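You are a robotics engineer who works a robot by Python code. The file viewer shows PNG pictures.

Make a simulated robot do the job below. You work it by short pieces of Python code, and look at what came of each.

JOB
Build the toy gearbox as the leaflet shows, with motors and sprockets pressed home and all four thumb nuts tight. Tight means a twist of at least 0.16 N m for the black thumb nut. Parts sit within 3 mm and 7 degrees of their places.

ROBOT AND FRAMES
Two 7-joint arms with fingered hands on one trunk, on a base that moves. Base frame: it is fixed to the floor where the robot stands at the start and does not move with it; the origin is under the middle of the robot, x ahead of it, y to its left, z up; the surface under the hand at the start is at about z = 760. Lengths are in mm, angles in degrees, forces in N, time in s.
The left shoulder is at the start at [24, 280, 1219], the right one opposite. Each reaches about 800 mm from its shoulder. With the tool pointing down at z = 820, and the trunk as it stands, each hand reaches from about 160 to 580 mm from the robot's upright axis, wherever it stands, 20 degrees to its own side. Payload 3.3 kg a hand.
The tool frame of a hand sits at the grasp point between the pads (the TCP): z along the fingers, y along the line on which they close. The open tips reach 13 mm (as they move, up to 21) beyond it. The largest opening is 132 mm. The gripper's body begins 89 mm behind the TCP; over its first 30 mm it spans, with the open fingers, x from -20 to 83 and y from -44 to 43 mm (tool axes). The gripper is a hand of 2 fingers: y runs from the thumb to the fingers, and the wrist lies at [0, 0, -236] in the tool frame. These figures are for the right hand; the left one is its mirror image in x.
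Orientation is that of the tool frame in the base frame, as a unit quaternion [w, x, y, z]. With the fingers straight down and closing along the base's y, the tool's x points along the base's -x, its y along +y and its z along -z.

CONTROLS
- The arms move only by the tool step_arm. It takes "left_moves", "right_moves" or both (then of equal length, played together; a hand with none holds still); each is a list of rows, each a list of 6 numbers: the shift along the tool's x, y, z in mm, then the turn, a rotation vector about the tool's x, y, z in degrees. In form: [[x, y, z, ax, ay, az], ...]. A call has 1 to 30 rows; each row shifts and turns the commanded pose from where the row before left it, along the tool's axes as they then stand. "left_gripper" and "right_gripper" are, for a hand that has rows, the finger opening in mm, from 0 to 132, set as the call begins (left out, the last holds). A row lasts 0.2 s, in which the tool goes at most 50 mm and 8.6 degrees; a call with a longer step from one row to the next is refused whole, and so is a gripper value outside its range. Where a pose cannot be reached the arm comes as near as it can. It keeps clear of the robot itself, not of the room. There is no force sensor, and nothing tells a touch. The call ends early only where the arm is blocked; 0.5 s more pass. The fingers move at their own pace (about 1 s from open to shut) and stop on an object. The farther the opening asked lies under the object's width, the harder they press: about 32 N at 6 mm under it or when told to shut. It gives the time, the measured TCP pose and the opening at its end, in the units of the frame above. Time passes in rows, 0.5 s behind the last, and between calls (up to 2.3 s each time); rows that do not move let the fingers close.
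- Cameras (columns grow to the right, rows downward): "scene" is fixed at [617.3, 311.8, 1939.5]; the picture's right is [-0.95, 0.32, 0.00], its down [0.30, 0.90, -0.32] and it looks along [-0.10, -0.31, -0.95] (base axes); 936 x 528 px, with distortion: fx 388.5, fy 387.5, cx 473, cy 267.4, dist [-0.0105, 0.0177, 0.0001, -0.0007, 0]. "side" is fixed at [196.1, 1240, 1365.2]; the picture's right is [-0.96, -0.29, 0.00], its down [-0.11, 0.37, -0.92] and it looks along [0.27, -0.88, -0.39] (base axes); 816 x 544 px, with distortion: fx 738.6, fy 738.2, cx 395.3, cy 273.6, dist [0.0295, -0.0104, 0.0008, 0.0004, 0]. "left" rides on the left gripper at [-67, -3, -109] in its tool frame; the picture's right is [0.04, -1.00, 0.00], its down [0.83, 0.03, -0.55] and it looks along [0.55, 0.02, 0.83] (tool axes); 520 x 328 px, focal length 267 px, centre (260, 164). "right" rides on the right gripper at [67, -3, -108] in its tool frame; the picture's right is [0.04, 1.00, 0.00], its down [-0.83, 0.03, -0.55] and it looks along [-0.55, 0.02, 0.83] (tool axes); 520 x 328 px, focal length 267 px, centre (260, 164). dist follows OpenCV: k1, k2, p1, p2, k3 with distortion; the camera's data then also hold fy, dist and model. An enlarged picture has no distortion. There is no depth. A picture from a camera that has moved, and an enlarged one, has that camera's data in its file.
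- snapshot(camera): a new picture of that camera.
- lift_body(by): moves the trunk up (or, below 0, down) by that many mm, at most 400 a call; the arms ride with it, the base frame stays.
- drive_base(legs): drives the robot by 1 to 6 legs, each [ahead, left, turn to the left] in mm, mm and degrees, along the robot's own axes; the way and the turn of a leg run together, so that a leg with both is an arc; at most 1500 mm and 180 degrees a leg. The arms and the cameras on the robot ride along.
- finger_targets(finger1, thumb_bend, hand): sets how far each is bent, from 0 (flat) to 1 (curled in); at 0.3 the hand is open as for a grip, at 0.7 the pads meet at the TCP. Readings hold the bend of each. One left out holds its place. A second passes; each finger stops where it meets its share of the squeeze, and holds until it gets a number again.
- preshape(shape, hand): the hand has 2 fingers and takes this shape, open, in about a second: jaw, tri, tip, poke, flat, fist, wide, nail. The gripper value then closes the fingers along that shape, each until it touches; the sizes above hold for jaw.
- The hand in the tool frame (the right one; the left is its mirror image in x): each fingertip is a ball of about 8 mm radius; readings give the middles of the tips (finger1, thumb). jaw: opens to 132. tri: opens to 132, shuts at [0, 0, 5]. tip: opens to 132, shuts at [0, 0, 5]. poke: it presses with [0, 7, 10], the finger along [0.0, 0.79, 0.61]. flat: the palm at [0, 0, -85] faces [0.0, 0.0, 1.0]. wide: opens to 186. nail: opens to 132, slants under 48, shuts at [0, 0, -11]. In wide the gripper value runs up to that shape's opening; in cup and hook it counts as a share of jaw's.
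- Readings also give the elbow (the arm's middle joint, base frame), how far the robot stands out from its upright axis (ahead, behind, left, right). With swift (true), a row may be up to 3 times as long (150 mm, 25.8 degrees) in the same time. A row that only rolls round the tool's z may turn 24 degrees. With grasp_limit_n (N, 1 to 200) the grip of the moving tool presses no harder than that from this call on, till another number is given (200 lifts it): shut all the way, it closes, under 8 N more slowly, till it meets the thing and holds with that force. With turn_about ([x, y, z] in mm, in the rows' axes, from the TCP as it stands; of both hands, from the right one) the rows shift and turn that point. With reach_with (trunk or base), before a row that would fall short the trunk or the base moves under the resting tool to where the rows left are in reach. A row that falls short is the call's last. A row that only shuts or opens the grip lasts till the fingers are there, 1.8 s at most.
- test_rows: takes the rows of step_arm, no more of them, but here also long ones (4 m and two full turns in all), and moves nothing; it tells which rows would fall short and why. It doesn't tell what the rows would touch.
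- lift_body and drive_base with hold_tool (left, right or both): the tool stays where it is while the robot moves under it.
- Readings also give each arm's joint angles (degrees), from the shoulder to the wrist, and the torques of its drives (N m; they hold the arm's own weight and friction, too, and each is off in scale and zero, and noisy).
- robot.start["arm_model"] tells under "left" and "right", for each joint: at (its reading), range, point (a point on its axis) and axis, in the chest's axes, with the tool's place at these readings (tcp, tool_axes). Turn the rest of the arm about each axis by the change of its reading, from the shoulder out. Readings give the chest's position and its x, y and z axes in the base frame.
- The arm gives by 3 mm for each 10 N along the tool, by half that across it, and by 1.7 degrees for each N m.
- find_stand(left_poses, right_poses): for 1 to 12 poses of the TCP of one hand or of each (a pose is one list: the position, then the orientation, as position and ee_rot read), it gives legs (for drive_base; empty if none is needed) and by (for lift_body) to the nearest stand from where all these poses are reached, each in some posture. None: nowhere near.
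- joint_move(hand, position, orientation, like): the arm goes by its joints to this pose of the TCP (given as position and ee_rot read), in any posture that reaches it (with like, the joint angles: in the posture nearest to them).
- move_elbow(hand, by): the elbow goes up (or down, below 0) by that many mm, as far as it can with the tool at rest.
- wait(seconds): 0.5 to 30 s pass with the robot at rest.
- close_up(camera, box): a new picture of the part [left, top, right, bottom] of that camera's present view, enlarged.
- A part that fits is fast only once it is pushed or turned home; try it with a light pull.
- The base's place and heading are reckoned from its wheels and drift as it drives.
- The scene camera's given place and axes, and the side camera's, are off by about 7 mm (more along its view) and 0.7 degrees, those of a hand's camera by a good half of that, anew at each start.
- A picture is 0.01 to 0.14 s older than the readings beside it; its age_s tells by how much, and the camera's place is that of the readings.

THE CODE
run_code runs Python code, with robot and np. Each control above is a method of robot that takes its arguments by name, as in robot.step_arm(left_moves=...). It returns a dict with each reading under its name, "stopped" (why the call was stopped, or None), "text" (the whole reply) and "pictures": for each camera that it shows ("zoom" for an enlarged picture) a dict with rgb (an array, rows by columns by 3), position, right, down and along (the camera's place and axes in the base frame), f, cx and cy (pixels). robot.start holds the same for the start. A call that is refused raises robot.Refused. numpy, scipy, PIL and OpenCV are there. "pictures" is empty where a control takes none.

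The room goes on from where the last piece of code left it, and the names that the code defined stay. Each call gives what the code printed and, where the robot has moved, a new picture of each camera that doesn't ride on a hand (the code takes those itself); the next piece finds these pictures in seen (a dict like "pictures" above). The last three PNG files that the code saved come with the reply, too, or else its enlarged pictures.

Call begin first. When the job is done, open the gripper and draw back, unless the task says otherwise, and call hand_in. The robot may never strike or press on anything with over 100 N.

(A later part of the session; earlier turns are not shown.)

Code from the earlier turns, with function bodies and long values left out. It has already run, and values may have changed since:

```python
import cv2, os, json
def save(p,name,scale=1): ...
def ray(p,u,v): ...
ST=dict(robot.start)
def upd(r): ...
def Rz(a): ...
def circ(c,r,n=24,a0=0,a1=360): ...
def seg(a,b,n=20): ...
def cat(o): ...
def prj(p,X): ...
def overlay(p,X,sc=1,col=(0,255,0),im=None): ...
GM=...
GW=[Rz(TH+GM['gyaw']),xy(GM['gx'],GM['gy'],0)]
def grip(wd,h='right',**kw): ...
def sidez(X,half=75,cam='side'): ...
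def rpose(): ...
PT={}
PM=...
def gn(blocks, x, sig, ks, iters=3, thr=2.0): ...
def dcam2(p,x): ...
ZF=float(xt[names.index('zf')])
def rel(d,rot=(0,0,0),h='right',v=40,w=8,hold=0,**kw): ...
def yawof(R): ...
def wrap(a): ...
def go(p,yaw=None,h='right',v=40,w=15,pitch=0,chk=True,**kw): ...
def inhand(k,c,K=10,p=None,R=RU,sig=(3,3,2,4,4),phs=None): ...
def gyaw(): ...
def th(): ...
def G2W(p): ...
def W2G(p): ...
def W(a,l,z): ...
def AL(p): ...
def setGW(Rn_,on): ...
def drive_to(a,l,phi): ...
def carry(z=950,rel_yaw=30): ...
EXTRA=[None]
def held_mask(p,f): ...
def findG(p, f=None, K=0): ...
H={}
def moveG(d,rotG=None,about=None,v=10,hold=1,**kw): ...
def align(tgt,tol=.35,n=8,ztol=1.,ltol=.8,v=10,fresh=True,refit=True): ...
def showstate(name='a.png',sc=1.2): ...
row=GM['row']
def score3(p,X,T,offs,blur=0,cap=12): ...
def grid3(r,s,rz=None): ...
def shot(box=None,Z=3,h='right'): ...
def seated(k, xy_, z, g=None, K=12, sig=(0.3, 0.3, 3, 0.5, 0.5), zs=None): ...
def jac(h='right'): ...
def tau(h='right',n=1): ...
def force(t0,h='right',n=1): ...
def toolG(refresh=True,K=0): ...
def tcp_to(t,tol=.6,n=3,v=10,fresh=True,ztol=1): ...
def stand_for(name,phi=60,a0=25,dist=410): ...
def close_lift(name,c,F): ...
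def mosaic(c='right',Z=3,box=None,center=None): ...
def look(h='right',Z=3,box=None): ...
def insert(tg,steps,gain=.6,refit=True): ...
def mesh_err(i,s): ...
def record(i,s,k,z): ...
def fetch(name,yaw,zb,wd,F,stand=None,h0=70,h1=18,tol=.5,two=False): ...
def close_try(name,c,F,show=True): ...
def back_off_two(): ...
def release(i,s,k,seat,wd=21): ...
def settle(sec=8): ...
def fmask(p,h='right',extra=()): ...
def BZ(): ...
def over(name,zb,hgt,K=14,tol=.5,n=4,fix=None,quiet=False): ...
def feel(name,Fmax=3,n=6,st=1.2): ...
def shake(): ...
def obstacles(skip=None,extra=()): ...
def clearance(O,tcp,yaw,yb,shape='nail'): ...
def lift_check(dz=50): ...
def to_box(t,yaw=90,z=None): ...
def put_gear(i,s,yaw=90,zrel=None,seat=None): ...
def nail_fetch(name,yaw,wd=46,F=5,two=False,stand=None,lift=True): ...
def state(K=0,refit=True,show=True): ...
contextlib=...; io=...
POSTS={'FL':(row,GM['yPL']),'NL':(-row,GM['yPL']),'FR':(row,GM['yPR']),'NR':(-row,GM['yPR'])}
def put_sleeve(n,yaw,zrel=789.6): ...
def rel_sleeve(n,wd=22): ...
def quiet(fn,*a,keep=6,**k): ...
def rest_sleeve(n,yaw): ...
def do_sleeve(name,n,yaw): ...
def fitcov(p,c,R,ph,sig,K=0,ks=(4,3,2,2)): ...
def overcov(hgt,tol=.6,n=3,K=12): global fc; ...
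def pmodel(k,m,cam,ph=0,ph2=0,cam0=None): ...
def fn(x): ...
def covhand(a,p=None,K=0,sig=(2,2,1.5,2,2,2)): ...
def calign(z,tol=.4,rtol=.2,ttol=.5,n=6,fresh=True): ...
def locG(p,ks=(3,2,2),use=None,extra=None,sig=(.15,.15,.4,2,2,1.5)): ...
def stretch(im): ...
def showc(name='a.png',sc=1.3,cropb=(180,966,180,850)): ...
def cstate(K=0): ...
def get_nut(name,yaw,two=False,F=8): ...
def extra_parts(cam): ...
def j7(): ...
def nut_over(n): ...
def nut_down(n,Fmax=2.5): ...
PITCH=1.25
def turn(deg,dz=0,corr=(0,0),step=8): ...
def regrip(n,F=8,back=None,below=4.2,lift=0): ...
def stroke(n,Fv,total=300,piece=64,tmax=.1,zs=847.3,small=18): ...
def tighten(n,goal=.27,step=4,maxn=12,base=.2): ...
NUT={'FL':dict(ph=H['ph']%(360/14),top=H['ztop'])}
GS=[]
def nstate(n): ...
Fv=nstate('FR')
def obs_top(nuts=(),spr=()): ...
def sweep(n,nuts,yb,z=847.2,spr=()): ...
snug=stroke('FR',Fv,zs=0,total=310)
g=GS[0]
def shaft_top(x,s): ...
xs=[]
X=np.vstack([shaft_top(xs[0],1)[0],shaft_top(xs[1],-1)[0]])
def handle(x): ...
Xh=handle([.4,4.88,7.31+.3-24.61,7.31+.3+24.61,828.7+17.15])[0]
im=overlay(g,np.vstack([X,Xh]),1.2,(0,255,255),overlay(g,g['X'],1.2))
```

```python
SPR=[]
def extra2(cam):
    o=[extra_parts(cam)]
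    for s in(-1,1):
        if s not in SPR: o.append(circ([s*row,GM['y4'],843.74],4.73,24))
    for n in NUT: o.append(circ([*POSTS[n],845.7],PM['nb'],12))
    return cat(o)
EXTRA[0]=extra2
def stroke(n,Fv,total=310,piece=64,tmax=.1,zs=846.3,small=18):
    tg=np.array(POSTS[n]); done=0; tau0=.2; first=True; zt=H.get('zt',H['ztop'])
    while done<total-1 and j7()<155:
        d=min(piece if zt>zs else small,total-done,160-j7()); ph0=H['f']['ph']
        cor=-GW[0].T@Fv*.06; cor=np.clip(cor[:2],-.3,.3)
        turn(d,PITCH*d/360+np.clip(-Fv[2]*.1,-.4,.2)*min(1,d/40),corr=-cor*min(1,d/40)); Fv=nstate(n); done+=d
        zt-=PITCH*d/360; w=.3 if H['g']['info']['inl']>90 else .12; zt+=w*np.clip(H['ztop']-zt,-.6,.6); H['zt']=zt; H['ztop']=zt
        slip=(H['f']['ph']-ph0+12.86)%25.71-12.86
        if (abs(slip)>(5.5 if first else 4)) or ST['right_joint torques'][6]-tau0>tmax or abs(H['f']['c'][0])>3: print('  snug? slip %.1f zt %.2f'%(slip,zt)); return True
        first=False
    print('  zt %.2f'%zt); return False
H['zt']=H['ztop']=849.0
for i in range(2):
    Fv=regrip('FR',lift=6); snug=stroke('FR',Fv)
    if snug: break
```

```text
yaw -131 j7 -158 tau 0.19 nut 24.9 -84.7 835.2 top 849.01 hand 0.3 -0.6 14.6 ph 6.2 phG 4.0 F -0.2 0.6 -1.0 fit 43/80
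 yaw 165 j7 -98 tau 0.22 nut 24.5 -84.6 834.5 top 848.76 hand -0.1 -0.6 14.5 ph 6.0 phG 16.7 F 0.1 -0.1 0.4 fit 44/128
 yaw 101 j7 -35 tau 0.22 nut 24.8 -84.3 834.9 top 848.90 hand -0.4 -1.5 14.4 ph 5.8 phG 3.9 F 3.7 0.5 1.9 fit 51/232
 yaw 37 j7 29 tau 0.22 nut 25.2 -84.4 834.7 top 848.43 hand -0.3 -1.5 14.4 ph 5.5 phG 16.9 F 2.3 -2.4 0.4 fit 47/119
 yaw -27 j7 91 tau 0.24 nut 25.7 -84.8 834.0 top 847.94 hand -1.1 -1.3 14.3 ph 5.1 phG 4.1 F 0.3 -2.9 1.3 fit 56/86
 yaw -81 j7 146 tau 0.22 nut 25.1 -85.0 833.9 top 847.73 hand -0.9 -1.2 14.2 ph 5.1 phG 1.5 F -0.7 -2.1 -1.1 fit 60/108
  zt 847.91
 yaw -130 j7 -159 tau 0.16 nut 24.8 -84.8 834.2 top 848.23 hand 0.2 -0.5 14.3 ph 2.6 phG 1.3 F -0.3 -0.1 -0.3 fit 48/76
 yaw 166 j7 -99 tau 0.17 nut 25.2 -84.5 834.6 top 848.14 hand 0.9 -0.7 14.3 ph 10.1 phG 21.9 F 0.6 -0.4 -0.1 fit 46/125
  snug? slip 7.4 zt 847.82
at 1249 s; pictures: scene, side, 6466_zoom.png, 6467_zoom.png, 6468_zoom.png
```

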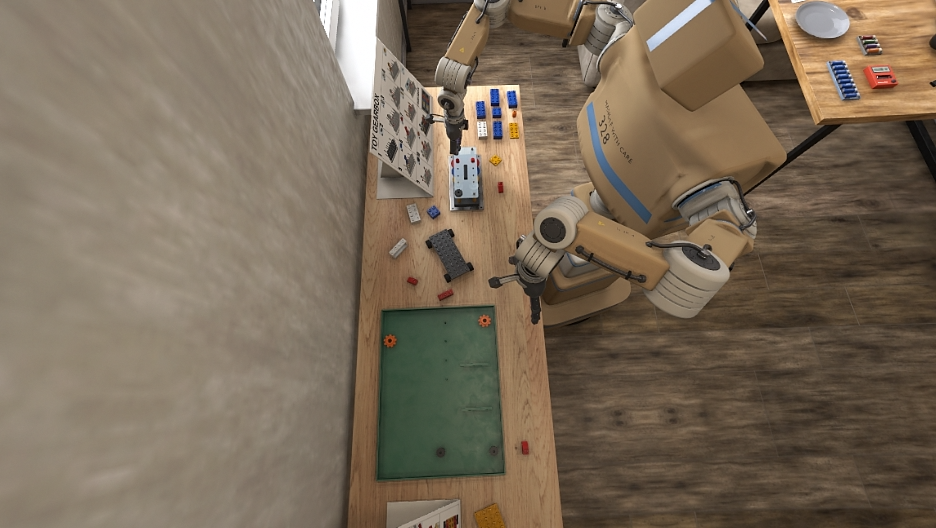

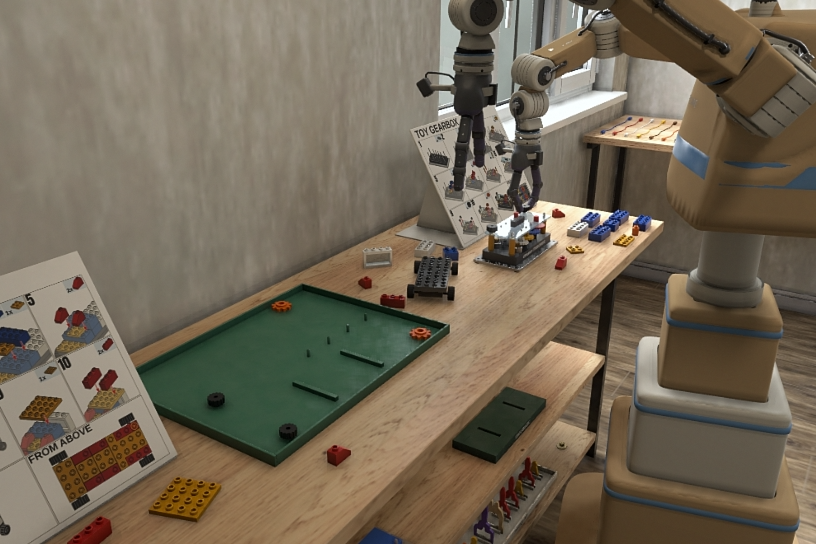

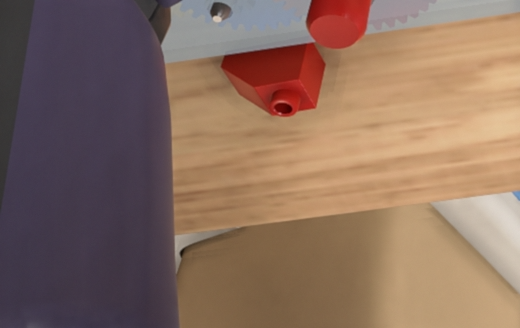

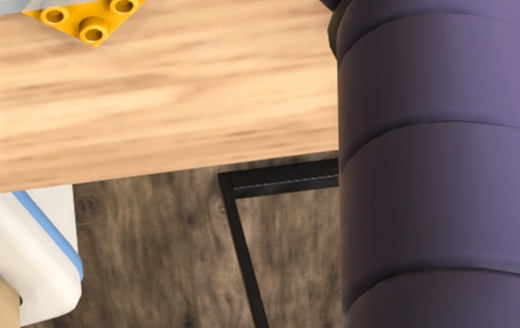

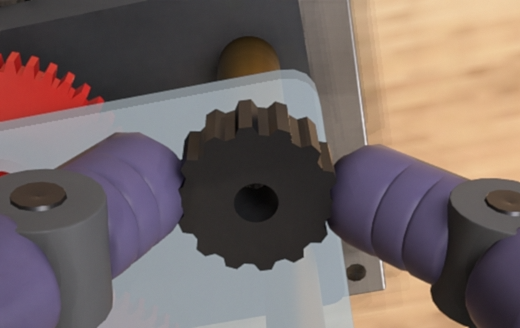

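```python
def stroke(n,Fv,total=310,piece=64,tmax=.09,zs=846.2,small=18):
    tg=np.array(POSTS[n]); done=0; tau0=.2; first=True; zt=H.get('zt',H['ztop'])
    while done<total-1 and j7()<155:
        d=min(piece if zt>zs else small,total-done,160-j7()); ph0=H['f']['ph']
        cor=-GW[0].T@Fv*.06; cor=np.clip(cor[:2],-.3,.3)
        turn(d,PITCH*d/360+np.clip(-Fv[2]*.1,-.4,.2)*min(1,d/40),corr=-cor*min(1,d/40)); Fv=nstate(n); done+=d
        zt-=PITCH*d/360; w=.3 if H['g']['info']['inl']>90 else .12; zt+=w*np.clip(H['ztop']-zt,-.6,.6); H['zt']=zt; H['ztop']=zt
        slip=(H['f']['ph']-ph0+12.86)%25.71-12.86
        tq=ST['right_joint torques'][6]-tau0
        if tq>.06: tq=tau(n=4)[6]-tau0
        if (abs(slip)>4 and not first and zt<847) or tq>.06 or abs(H['f']['c'][0])>3: print('  snug? slip %.1f tq %.2f zt %.2f'%(slip,tq,zt)); return True
        first=False
    print('  zt %.2f'%zt); return False
snug=stroke('FR',force(H['t0']),total=245)
if not snug:
    Fv=regrip('FR',lift=6); snug=stroke('FR',Fv)
```

```text
yaw 102 j7 -38 tau 0.25 nut 25.0 -84.6 834.5 top 848.03 hand 1.0 -1.1 14.3 ph 11.6 phG 11.0 F 2.9 -2.4 0.1 fit 45/223
 yaw 38 j7 27 tau 0.17 nut 24.9 -84.6 834.3 top 847.69 hand 1.4 -1.3 14.3 ph 13.6 phG 0.4 F -0.4 -2.3 -2.9 fit 47/117
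 yaw -26 j7 90 tau 0.21 nut 25.2 -84.6 833.8 top 847.12 hand 1.2 -1.3 14.2 ph 14.3 phG 14.5 F -1.0 -1.1 0.2 fit 59/87
 yaw -79 j7 143 tau 0.16 nut 25.0 -84.6 833.5 top 846.83 hand 1.4 -1.3 14.1 ph 15.2 phG 13.5 F -0.4 0.1 -3.7 fit 60/96
  zt 847.04
 yaw -131 j7 -158 tau 0.21 nut 23.6 -86.3 831.1 top 847.43 hand -1.1 0.4 15.1 ph 15.3 phG 13.3 F 0.4 0.0 -2.2 fit 36/71
 yaw 165 j7 -98 tau 0.25 nut 23.3 -84.3 831.3 top 847.02 hand -1.3 -0.1 15.0 ph 15.8 phG 1.2 F -0.5 1.7 1.1 fit 36/126
 yaw 101 j7 -37 tau 0.23 nut 24.5 -82.8 831.3 top 847.14 hand -1.8 -0.3 14.9 ph 15.4 phG 14.0 F 3.0 1.4 0.9 fit 35/220
 yaw 37 j7 28 tau 0.25 nut 26.4 -83.4 831.2 top 846.71 hand -2.5 -0.9 14.8 ph 15.3 phG 1.2 F 5.9 -0.2 -1.3 fit 40/120
 yaw -26 j7 91 tau 0.24 nut 26.7 -85.2 831.1 top 846.27 hand -3.9 -0.6 14.7 ph 20.1 phG 19.4 F 0.2 -3.5 1.2 fit 47/85
  snug? slip 4.7 tq 0.04 zt 846.38
at 1275 s; pictures: scene, side, 6598_zoom.png, 6599_zoom.png, 6600_zoom.png
```

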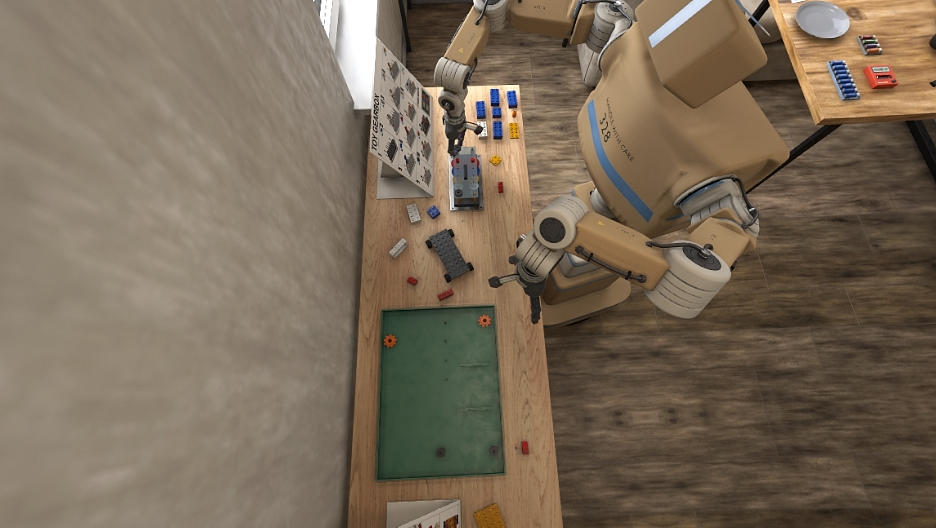

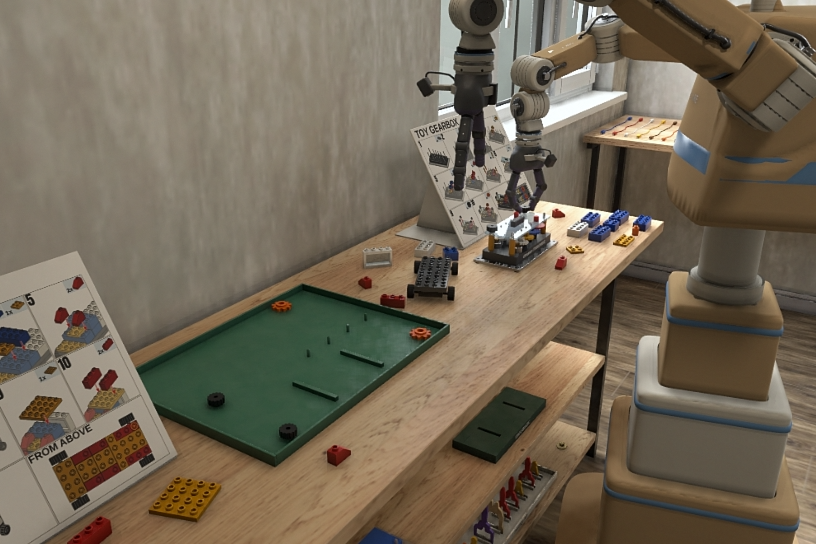

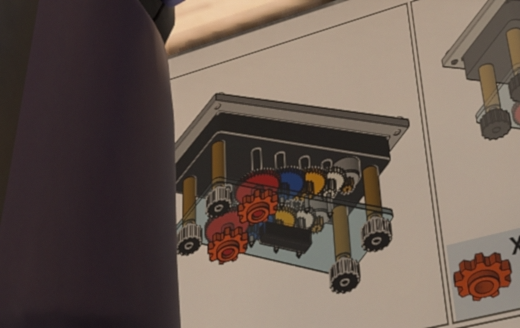

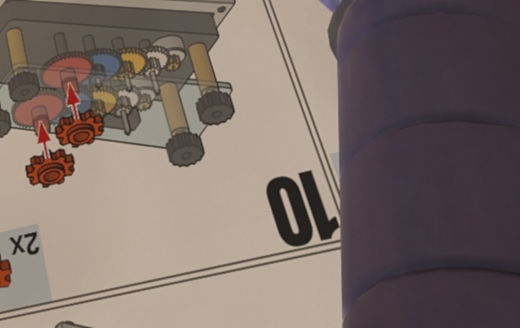

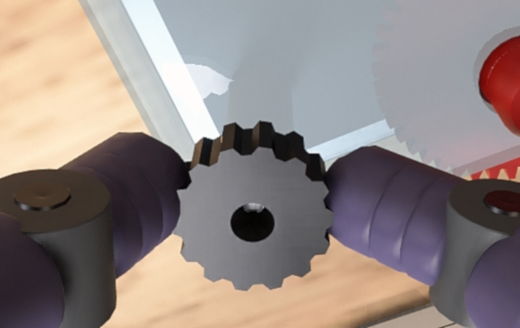

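```python
def nstate(n):
    state(show=False); tg=np.array(POSTS[n]); g=H['g']; h=H['f']; Fv=force(H['t0'])
    u=prj(h['p'],(h['c']+h['R'][:,2]*PM['nh'])[None])[0]; o,d=ray(g,*u); t=(tg-o[:2])@d[:2]/(d[:2]@d[:2]); H['ztop']=(o+t*d)[2]
    zt=H.get('zt',H['ztop']); top=o+d*(zt-o[2])/d[2]; ctop=g['tR'].T@(top-g['tp']); cnew=ctop-h['R'][:,2]*PM['nh']
    if np.linalg.norm(cnew-h['c'])<5: h['c']=h['c']+.6*(cnew-h['c'])
    H['ctop']=h['c']+h['R'][:,2]*PM['nh']*.7
    print(' yaw %.0f j7 %.0f tau %.2f nut %.1f %.1f top %.2f hand %.1f %.1f %.1f ph %.1f phG %.1f F %.1f %.1f %.1f fit %d/%d'%(yawof(g['tR']),j7(),ST['right_joint torques'][6],*top[:2],H['ztop'],*h['c'],h['ph'],H['ph']%(360/14),*Fv,h['info']['inl'],g['info']['inl']))
    return Fv
def turn(deg,dz=0,corr=(0,0),step=8):
    n=int(np.ceil(abs(deg)/step)); c=H['ctop']; d=H['g']['tR'].T@np.array([corr[0],corr[1],-dz]); rows=[]; R=np.eye(3)
    for i in range(n):
        rows.append([float(a) for a in np.r_[R.T@d/n,0,0,deg/n]]); R=R@Rz(deg/n)
    return upd(robot.step_arm(right_moves=rows+[[0.]*6],turn_about=[float(c[0]),float(c[1]),0.]))
def tighten(n,goal=.235,step=None,maxn=30,base=.2,t=0,ymin=None):
    out=[]; Fv=force(H['t0'])
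    for i in range(maxn):
        st=step or (18 if t<.11 else 8)
        if j7()>160-st or (ymin is not None and (yawof(H['g']['tR'])-st-ymin+180)%360-180<0 and abs((yawof(H['g']['tR'])-ymin+180)%360-180)<40): print('  end of stroke'); break
        cor=np.clip((-GW[0].T@Fv*.03)[:2],-.15,.15)
        turn(st,PITCH*st/360+np.clip(-Fv[2]*.03,-.15,.1),corr=-cor,step=6 if st>8 else 4)
        H['zt']=max(H['zt']-PITCH*st/360,845.65)
        with contextlib.redirect_stdout(io.StringIO()): nstate(n)
        zm=H['ztop']; H['ztop']=H['zt']
        t=tau(n=4 if t>.05 else 2)[6]-base; Fv=force(H['t0'])
        print('  %d yaw %.1f j7 %.0f twist %.3f hand %.1f %.1f %.1f ph %.1f phG %.1f top %.2f F %.1f %.1f %.1f'%(i,yawof(H['g']['tR']),j7(),t,*H['f']['c'],H['f']['ph'],H['ph']%(360/14),zm,*Fv))
        out.append(t)
        if t>=goal or abs(H['f']['c'][0])>3.: break
    return out
H['ztop']=H['zt']=846.35
Fv=regrip('FR',F=32,lift=6,below=3.7,back=215); o=tighten('FR')
```

```text
yaw -172 j7 -119 tau 0.22 nut 24.9 -84.5 top 846.85 hand -1.2 -0.5 14.3 ph 10.8 phG 19.2 F 2.2 1.0 -4.5 fit 41/127
  0 yaw 170.7 j7 -103 twist 0.025 hand -0.8 -0.7 13.7 ph 11.4 phG 2.1 top 846.68 F 2.8 0.9 0.6
  1 yaw 152.6 j7 -86 twist 0.005 hand -0.9 -0.7 13.7 ph 11.5 phG 9.9 top 846.61 F 2.9 1.3 -1.6
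  2 yaw 134.2 j7 -69 twist 0.010 hand -1.0 -0.9 14.0 ph 11.6 phG 17.2 top 846.81 F 5.2 1.2 -2.3
  3 yaw 116.5 j7 -52 twist 0.015 hand -1.1 -0.9 13.9 ph 11.6 phG 25.2 top 846.65 F 4.0 -0.2 -1.9
  4 yaw 98.6 j7 -34 twist -0.005 hand -1.2 -0.9 13.7 ph 11.6 phG 7.3 top 846.47 F 3.9 -0.4 -2.2
  5 yaw 80.9 j7 -16 twist -0.020 hand -1.3 -0.8 13.7 ph 11.8 phG 15.6 top 846.29 F 2.9 -0.2 -3.2
  6 yaw 62.5 j7 1 twist 0.025 hand -1.4 -0.7 13.9 ph 11.9 phG 23.0 top 846.15 F 3.9 -0.3 -2.2
  7 yaw 44.8 j7 21 twist 0.005 hand -1.3 -0.8 13.6 ph 11.8 phG 5.2 top 846.08 F 2.8 -2.1 -1.2
  8 yaw 26.7 j7 38 twist 0.025 hand -1.3 -0.9 13.4 ph 11.9 phG 12.9 top 845.96 F 0.1 -2.0 0.4
  9 yaw 8.7 j7 56 twist 0.015 hand -1.1 -0.9 13.3 ph 11.9 phG 20.7 top 845.69 F 0.0 -1.9 -1.5
  10 yaw -9.0 j7 75 twist 0.015 hand -1.0 -0.8 13.4 ph 12.0 phG 3.0 top 845.65 F -0.8 -1.4 -2.4
  11 yaw -27.2 j7 93 twist 0.000 hand -1.2 -0.8 13.5 ph 12.1 phG 10.6 top 845.78 F -1.0 -1.6 -2.2
  12 yaw -45.2 j7 110 twist 0.025 hand -1.2 -0.6 13.4 ph 12.3 phG 18.5 top 845.72 F -1.1 -0.3 -0.9
  13 yaw -63.0 j7 129 twist 0.030 hand -1.1 -0.7 13.3 ph 12.5 phG 1.1 top 845.58 F -1.4 -2.2 -1.2
  14 yaw -81.0 j7 146 twist 0.050 hand -0.7 -0.6 13.1 ph 13.0 phG 9.2 top 845.50 F -0.8 0.3 -3.3
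  end of stroke
at 1307 s; pictures: scene, side, 6807_zoom.png, 6808_zoom.png, 6809_zoom.png
```

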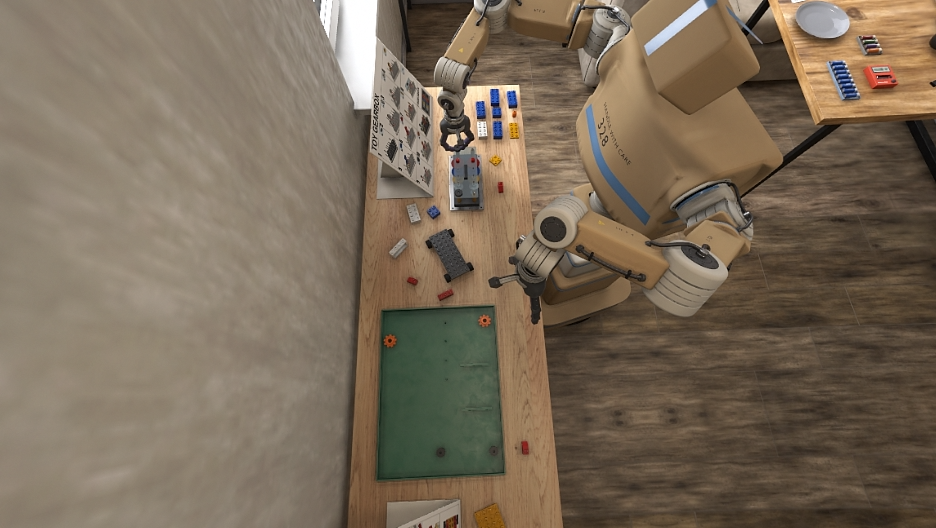

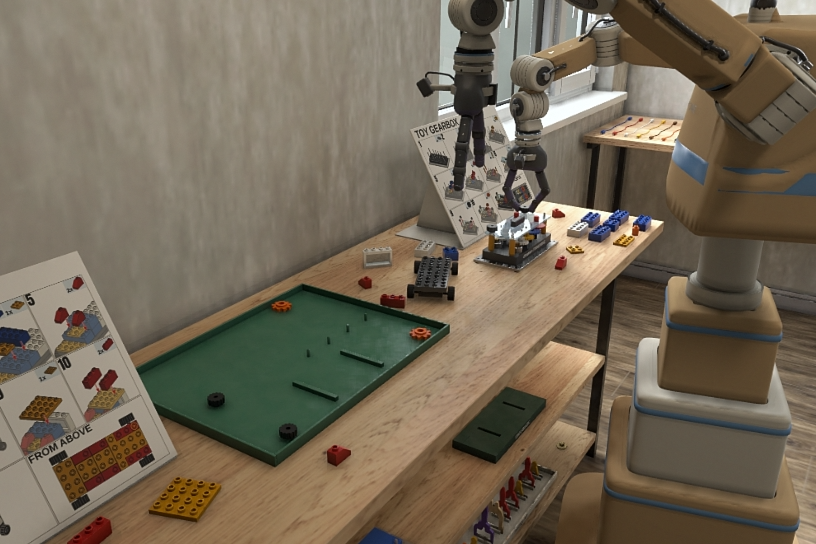

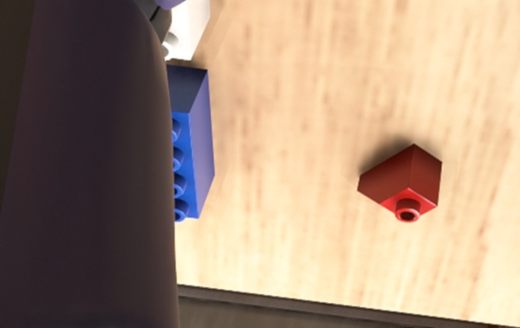

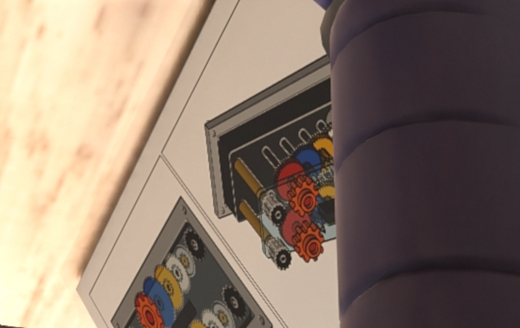

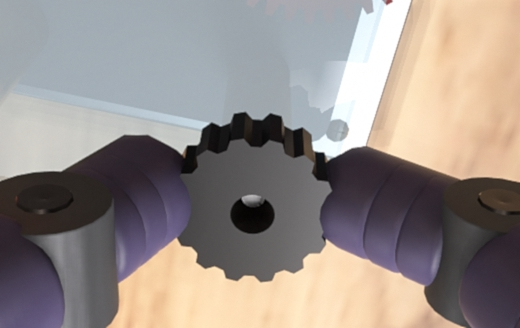

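```python
H['ztop']=H['zt']=845.75
Fv=regrip('FR',F=32,lift=6,below=3.5,back=245); o=tighten('FR',t=.06)
```

```text
yaw 164 j7 -94 tau 0.20 nut 24.9 -84.6 top 846.12 hand 0.2 -0.4 14.5 ph -0.6 phG 9.0 F 1.4 3.1 -7.1 fit 40/131
  0 yaw 146.2 j7 -77 twist 0.050 hand 0.3 -0.6 14.5 ph 0.4 phG 18.0 top 845.89 F 2.8 1.7 -5.3
  1 yaw 127.9 j7 -60 twist 0.080 hand 0.1 -0.5 14.5 ph 0.9 phG 0.2 top 846.34 F 2.8 0.4 -2.5
  2 yaw 109.9 j7 -43 twist 0.083 hand -0.0 -0.6 14.4 ph 1.7 phG 8.7 top 845.95 F 2.8 -0.0 -1.7
  3 yaw 92.2 j7 -26 twist 0.147 hand 0.0 -0.6 14.2 ph 2.7 phG 17.7 top 845.80 F 3.3 -0.6 -2.3
  4 yaw 84.1 j7 -18 twist 0.165 hand 0.2 -0.6 14.3 ph 3.1 phG 10.1 top 845.83 F 3.9 -0.3 -4.1
  5 yaw 76.0 j7 -11 twist 0.117 hand 1.7 -0.6 14.2 ph 8.9 phG 7.8 top 845.70 F 4.7 1.9 -2.8
  6 yaw 68.0 j7 -4 twist 0.125 hand 0.7 -0.4 14.3 ph 16.2 phG 7.1 top 845.58 F 3.5 0.4 -2.7
  7 yaw 60.5 j7 5 twist 0.128 hand 0.3 -0.2 14.3 ph 18.5 phG 1.9 top 845.64 F -0.3 0.5 -2.2
  8 yaw 52.7 j7 13 twist 0.177 hand 0.4 -0.3 14.2 ph 19.8 phG 21.1 top 845.66 F 0.3 0.7 -3.1
  9 yaw 44.7 j7 20 twist 0.198 hand 0.6 -0.2 14.3 ph 20.6 phG 13.9 top 845.83 F -0.7 0.7 -2.9
  10 yaw 36.8 j7 28 twist 0.188 hand 0.7 -0.3 14.3 ph 20.8 phG 6.2 top 845.91 F -0.2 0.9 -3.5
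  11 yaw 29.0 j7 37 twist 0.217 hand 0.6 -0.3 14.1 ph 22.4 phG 25.7 top 845.80 F -0.7 0.2 0.5
  12 yaw 20.5 j7 45 twist 0.078 hand 2.1 0.1 13.2 ph 6.2 phG 1.0 top 847.65 F 4.2 -0.0 -2.6
  13 yaw 2.4 j7 62 twist 0.012 hand -0.1 0.9 14.9 ph 10.4 phG 12.8 top 851.27 F 7.5 -1.9 0.5
  14 yaw -15.9 j7 80 twist 0.040 hand 1.1 1.2 13.3 ph 6.3 phG 16.2 top 851.45 F 8.0 -4.9 0.9
  15 yaw -33.7 j7 99 twist 0.050 hand 1.2 -0.1 12.2 ph 12.9 phG 5.0 top 856.03 F 4.5 -6.4 2.6
  16 yaw -51.5 j7 115 twist 0.055 hand -0.2 0.0 14.4 ph 16.1 phG 16.0 top 855.60 F 5.5 -8.1 1.0
  17 yaw -69.7 j7 134 twist 0.010 hand -0.6 -0.6 15.3 ph 4.5 phG 11.9 top 849.51 F 4.6 -3.8 4.1
  18 yaw -87.7 j7 151 twist 0.020 hand -0.9 -0.8 14.7 ph 2.6 phG 17.9 top 846.54 F 3.5 -2.8 3.3
  end of stroke
at 1357 s; pictures: scene, side, 7075_zoom.png, 7076_zoom.png, 7077_zoom.png
```

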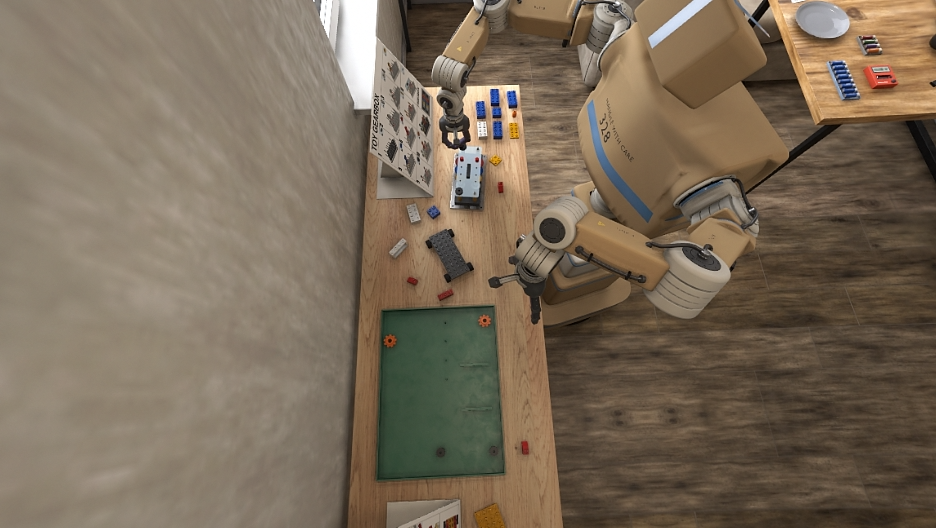

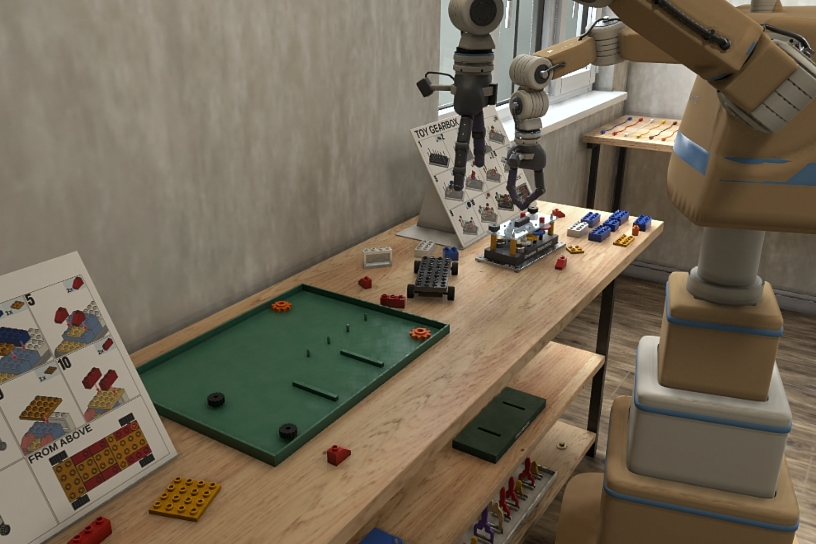

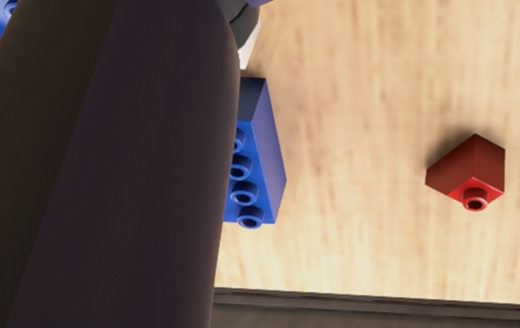

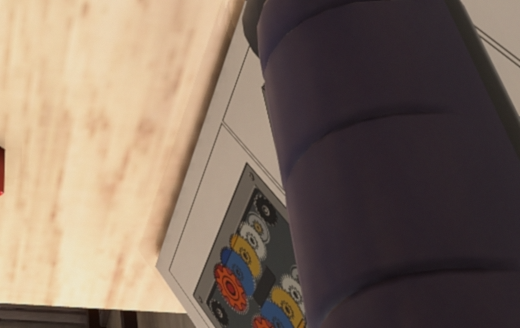

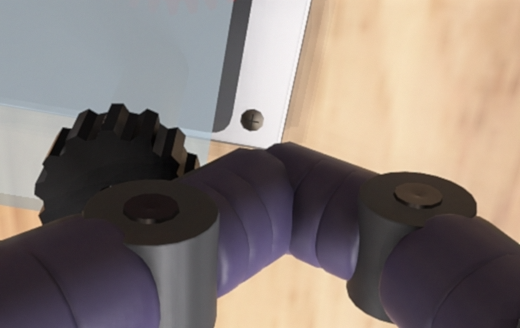

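```python
print(ST['right_grip_width'],ST['right_fingertips'],ST['right_position'],W2G(np.array(ST['right_position'])), force(H['t0'],n=1))
save(sidez(G2W([0,0,815])+[5,-8,0],130),'a.png')
r=robot.close_up(camera='scene',box=[410,110,530,230]); save(r['pictures']['zoom']['rgb'],'b.png')
p=shot(); save(p['rgb'][::-1,::-1],'c.png')
```

```text
0.2 [[0.2, 3.8, 5.4], [0.0, 0.5, 0.8]] [394.9, -470.6, 848.8] [ 27.54 -86.99 848.8 ] [ 3.5  -2.83  3.35]
at 1357 s; pictures: a.png, b.png, c.png
```

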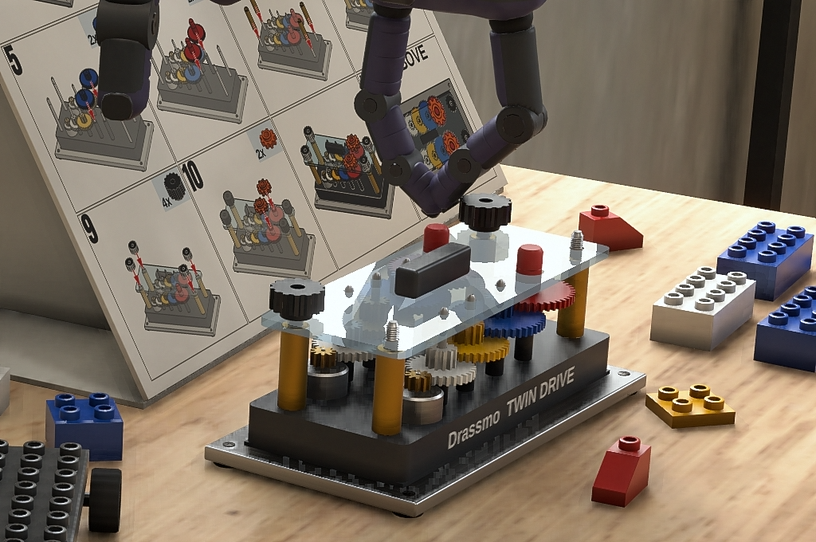

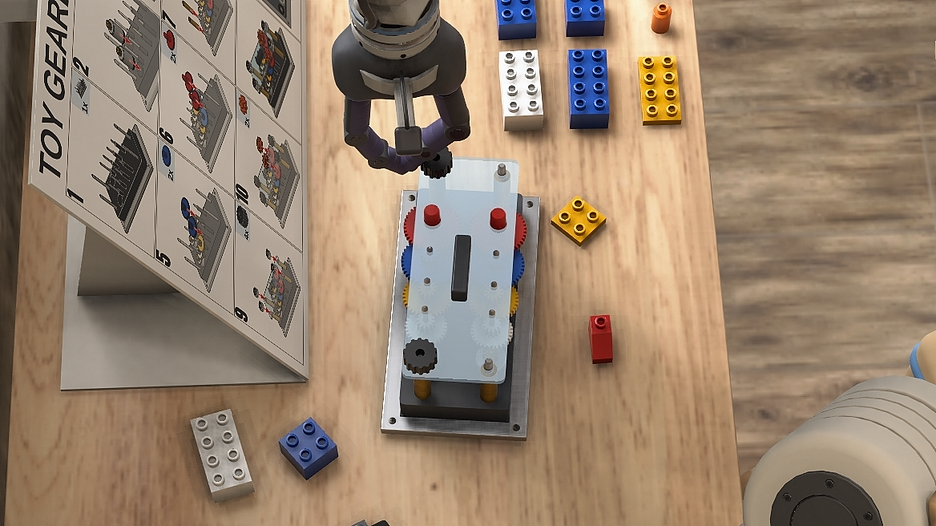

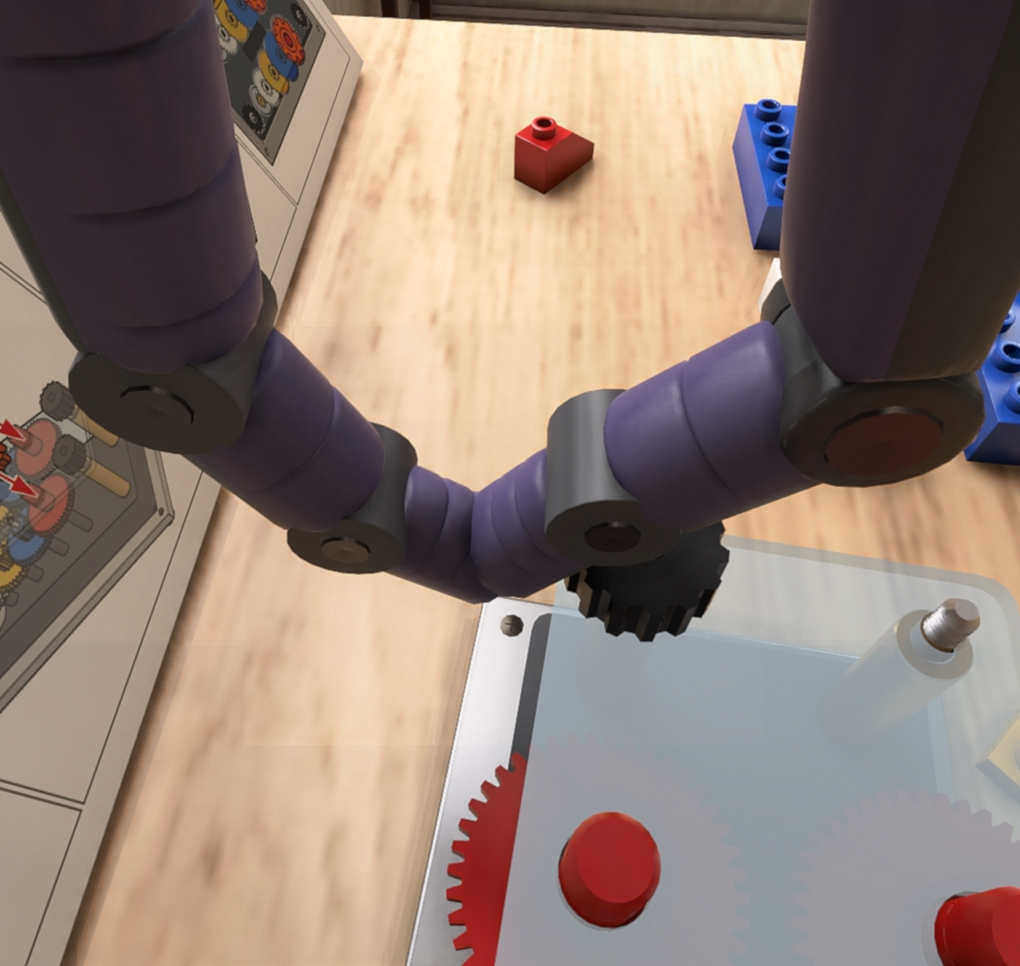

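```python
GW_old=[GW[0].copy(),GW[1].copy()]; PT_keep={k:v.copy() for k,v in PT.items()}
rel([0,0,-40],v=6); grip(44,grasp_limit_n=8)
go(G2W([0,-40,905]),gyaw()+90)
p=shot(); save(p['rgb'][::-1,::-1],'a.png')
# first guess: turn about the motor end
import copy
best=None
for ang in(-7,-5,-3):
    GW[0],GW[1]=GW_old[0].copy(),GW_old[1].copy()
    Rn=GW[0]@Rz(ang); piv=G2W([0,85,0]); GW[0],GW[1]=Rn,piv-Rn@np.array([0,85,0.])
    g=findG(p,None,70); print(ang,g['info'],GW_old[0].T@(GW[1]-GW_old[1]),np.degrees(np.arctan2(*(GW_old[0].T@GW[0])[[1,0],0])))
    if best is None or g['info']['inl']>best[0]: best=(g['info']['inl'],GW[0].copy(),GW[1].copy(),g)
GW[0],GW[1]=best[1],best[2]; g=best[3]
for k in PT: PT[k]=PT_keep[k].copy()
save(overlay(g,g['X'],1.2)[::-1,::-1],'a.png')
```

```text
G search [-0.89 15.32  0.  ] 1.8 212
-7 {'med': 0.51, 'inl': 141, 'n': 632} [-10.34  16.18   0.  ] -5.106922502423893
 G search [-3.62 -2.96  0.  ] 0 354
-5 {'med': 0.41, 'inl': 262, 'n': 632} [-11.39  -2.22   0.  ] -5.0035761504130765
 G search [-6.24  2.96  0.  ] -2.1 266
-3 {'med': 0.57, 'inl': 223, 'n': 632} [-11.48  -1.37   0.  ] -5.0292682300681
at 1365 s; pictures: scene, side, a.png
```

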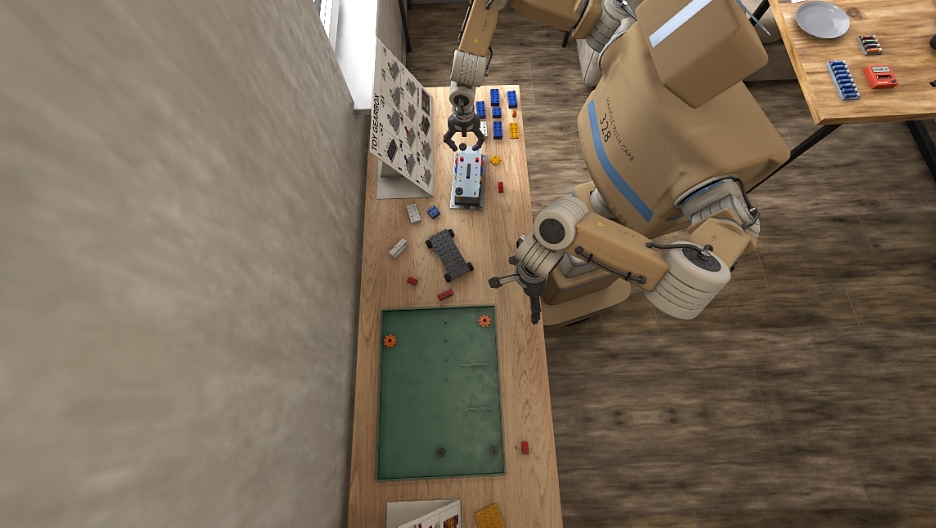

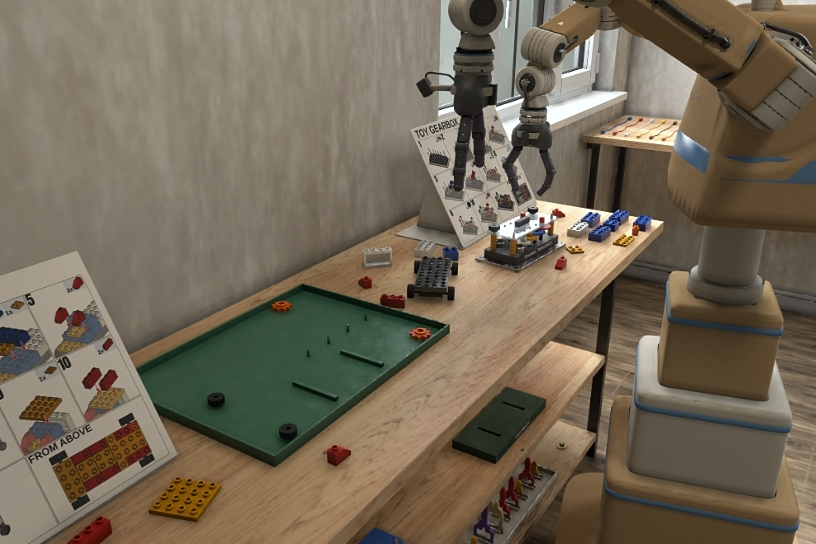

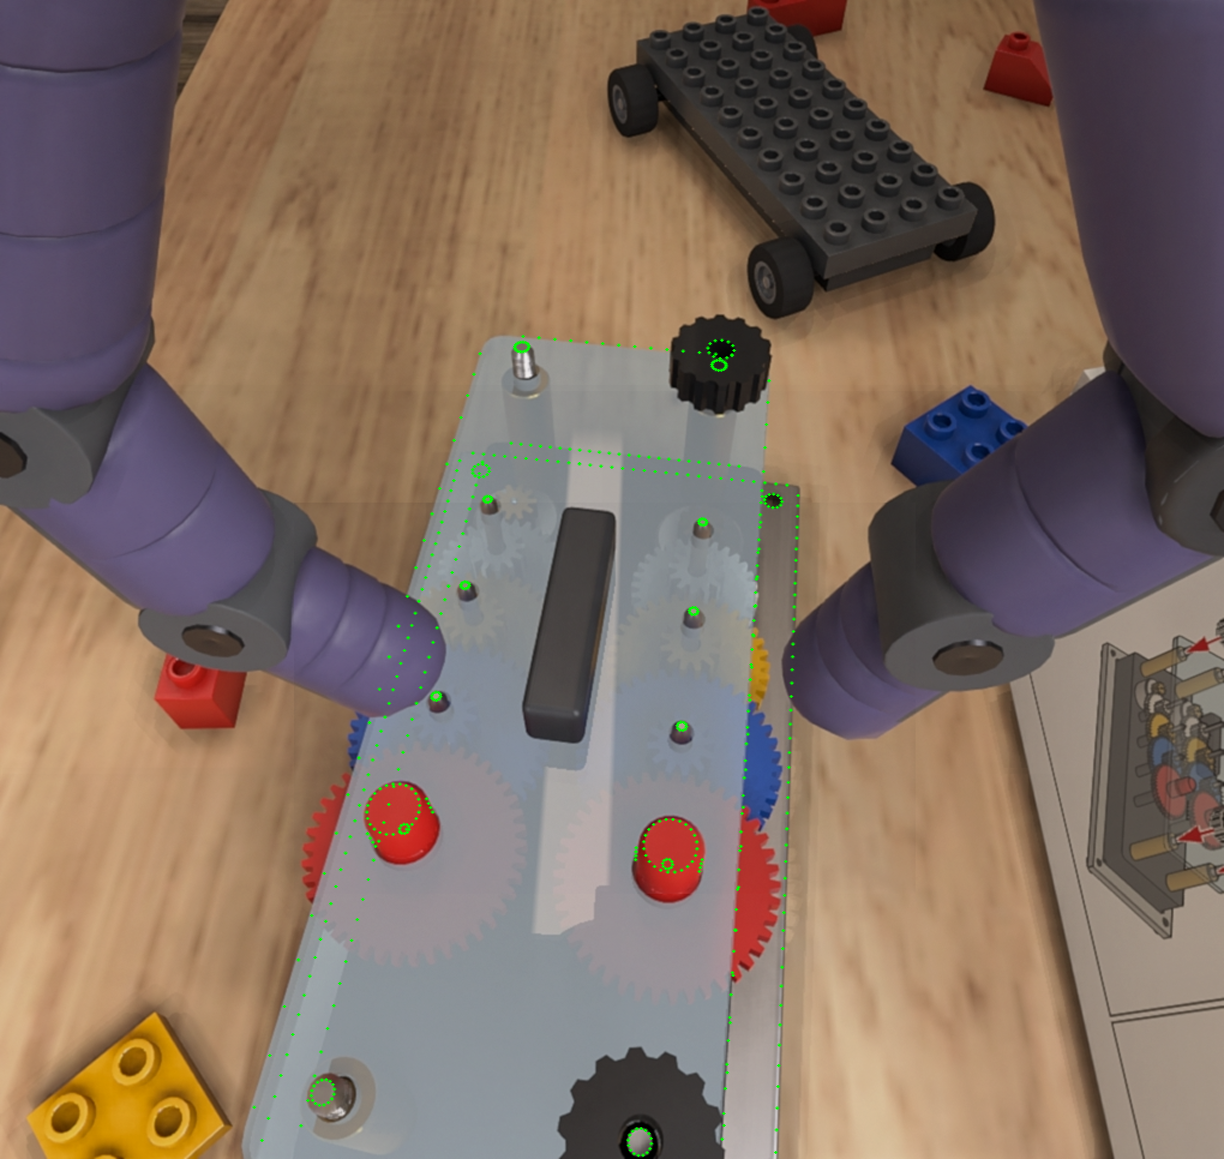

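```python
GW_new=[GW[0].copy(),GW[1].copy()]
GW[0],GW[1]=GW_old[0].copy(),GW_old[1].copy(); o,h=rpose(); print('old frame stand',AL(o)[:2],h-th(), {k:np.round(AL(PT[k])[:2],1) for k in('nut3','nut4','spr1','spr2')})
PT_AL={k:AL(PT[k]) for k in PT}
GW[0],GW[1]=GW_new
s0=robot.start['pictures']['scene']['rgb']; s1=robot.snapshot(camera='scene')['pictures']['scene']['rgb']
cr=lambda im: cv2.resize(im[135:225,435:515],None,fx=8,fy=8,interpolation=cv2.INTER_CUBIC)
save(np.hstack([cr(s0),cr(s1)]),'a.png')
```

```text
old frame stand [  30.53 -123.53] 16.8379319042006 {'nut3': array([584.6, 604.1]), 'nut4': array([440.8, 606.5]), 'spr1': array([449.8, 247.9]), 'spr2': array([732.1, 298.5])}
at 1365 s; pictures: a.png
```

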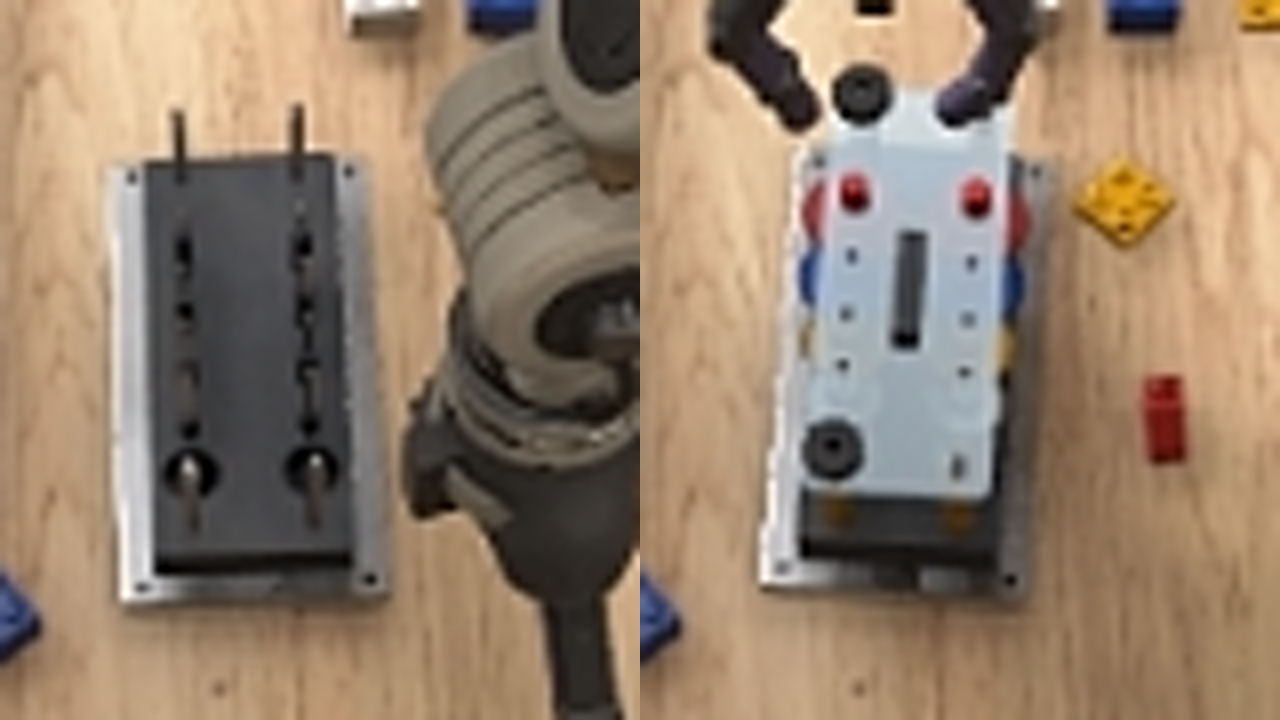

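```python
GM0=dict(gx=GM['gx'],gy=GM['gy'],gyaw=GM['gyaw'])
o,h=rpose(); GM['gyaw']=16.15-h+gyaw(); GM['gx'],GM['gy']=np.array([31.5,-118.5])-(Rz(GM['gyaw'])@W2G(o))[:2]
for k in PT: PT[k]=W(*PT_AL[k][:2],ZF)
print(GM['gx'],GM['gy'],GM['gyaw'],GM0); print(AL(o),h-th())
NUT['FR']=dict(top=845.75)
for nm in('nut3','nut4'): print(nm,stand_for(nm,60,28))
st=stand_for('nut3',60,28)
grip(44); ok=get_nut('nut3',90,two=bool(st[1]>480)); print(ok, ST['right_grip_width'])
```

```text
481.41961772242047 -235.0232945069697 -5.199668377771655 {'gx': 493.1865495182013, 'gy': -232.32902331891808, 'gyaw': 0.49183967684202434}
[  31.5 -118.5    0. ] 16.15
nut3 (28, np.float64(458.4756111057234), 60)
nut4 (28, np.float64(357.35724872778883), 60)
stand [ 26.33 450.09] 59.8
[101.4, 47.6, -124.1, 87.5, -63.7, 8.1, 9.9]
 over nut3 70 [ 2.33 -1.75  0.74] 72 765.4
 shift [ 0.51 -2.83  0.  ]
 over nut3 18 [-0.3  -0.66 -0.35] 65 765.2
 over nut3 0 [0.71 1.13 0.77] 64 765.1
 over nut3 0 [-0.6  -0.74 -0.33] 58 764.7
 over nut3 0 [-0.15 -0.29 -0.6 ] 59 765.8
23.1 [[0.8, 18.1, 4.5], [0.2, -17.6, 3.7]] [ 0.42  0.35 -1.15]
 inhand nut [-0.3  -0.01 13.19] lean [0.28 0.66] {'med': 0.32, 'inl': 47, 'n': 80} w 23.1 ph 15.4
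 inhand nut [-0.08 -0.02 12.95] lean [-0.06  0.68] {'med': 0.37, 'inl': 46, 'n': 80} w 23.1 ph 15.5
 inhand nut [-0.05 -0.01 12.95] lean [-0.18  0.69] {'med': 0.4, 'inl': 46, 'n': 80} w 23.1 ph 15.5
held True
 inhand nut [-0.12  0.01 13.04] lean [-0.08  0.58] {'med': 0.39, 'inl': 46, 'n': 80} w 23.1 ph 15.5
stable True [[0.8, 18.1, 4.5], [0.2, -17.6, 3.7]]
True 23.1
at 1386 s; pictures: scene, side, a.png
```

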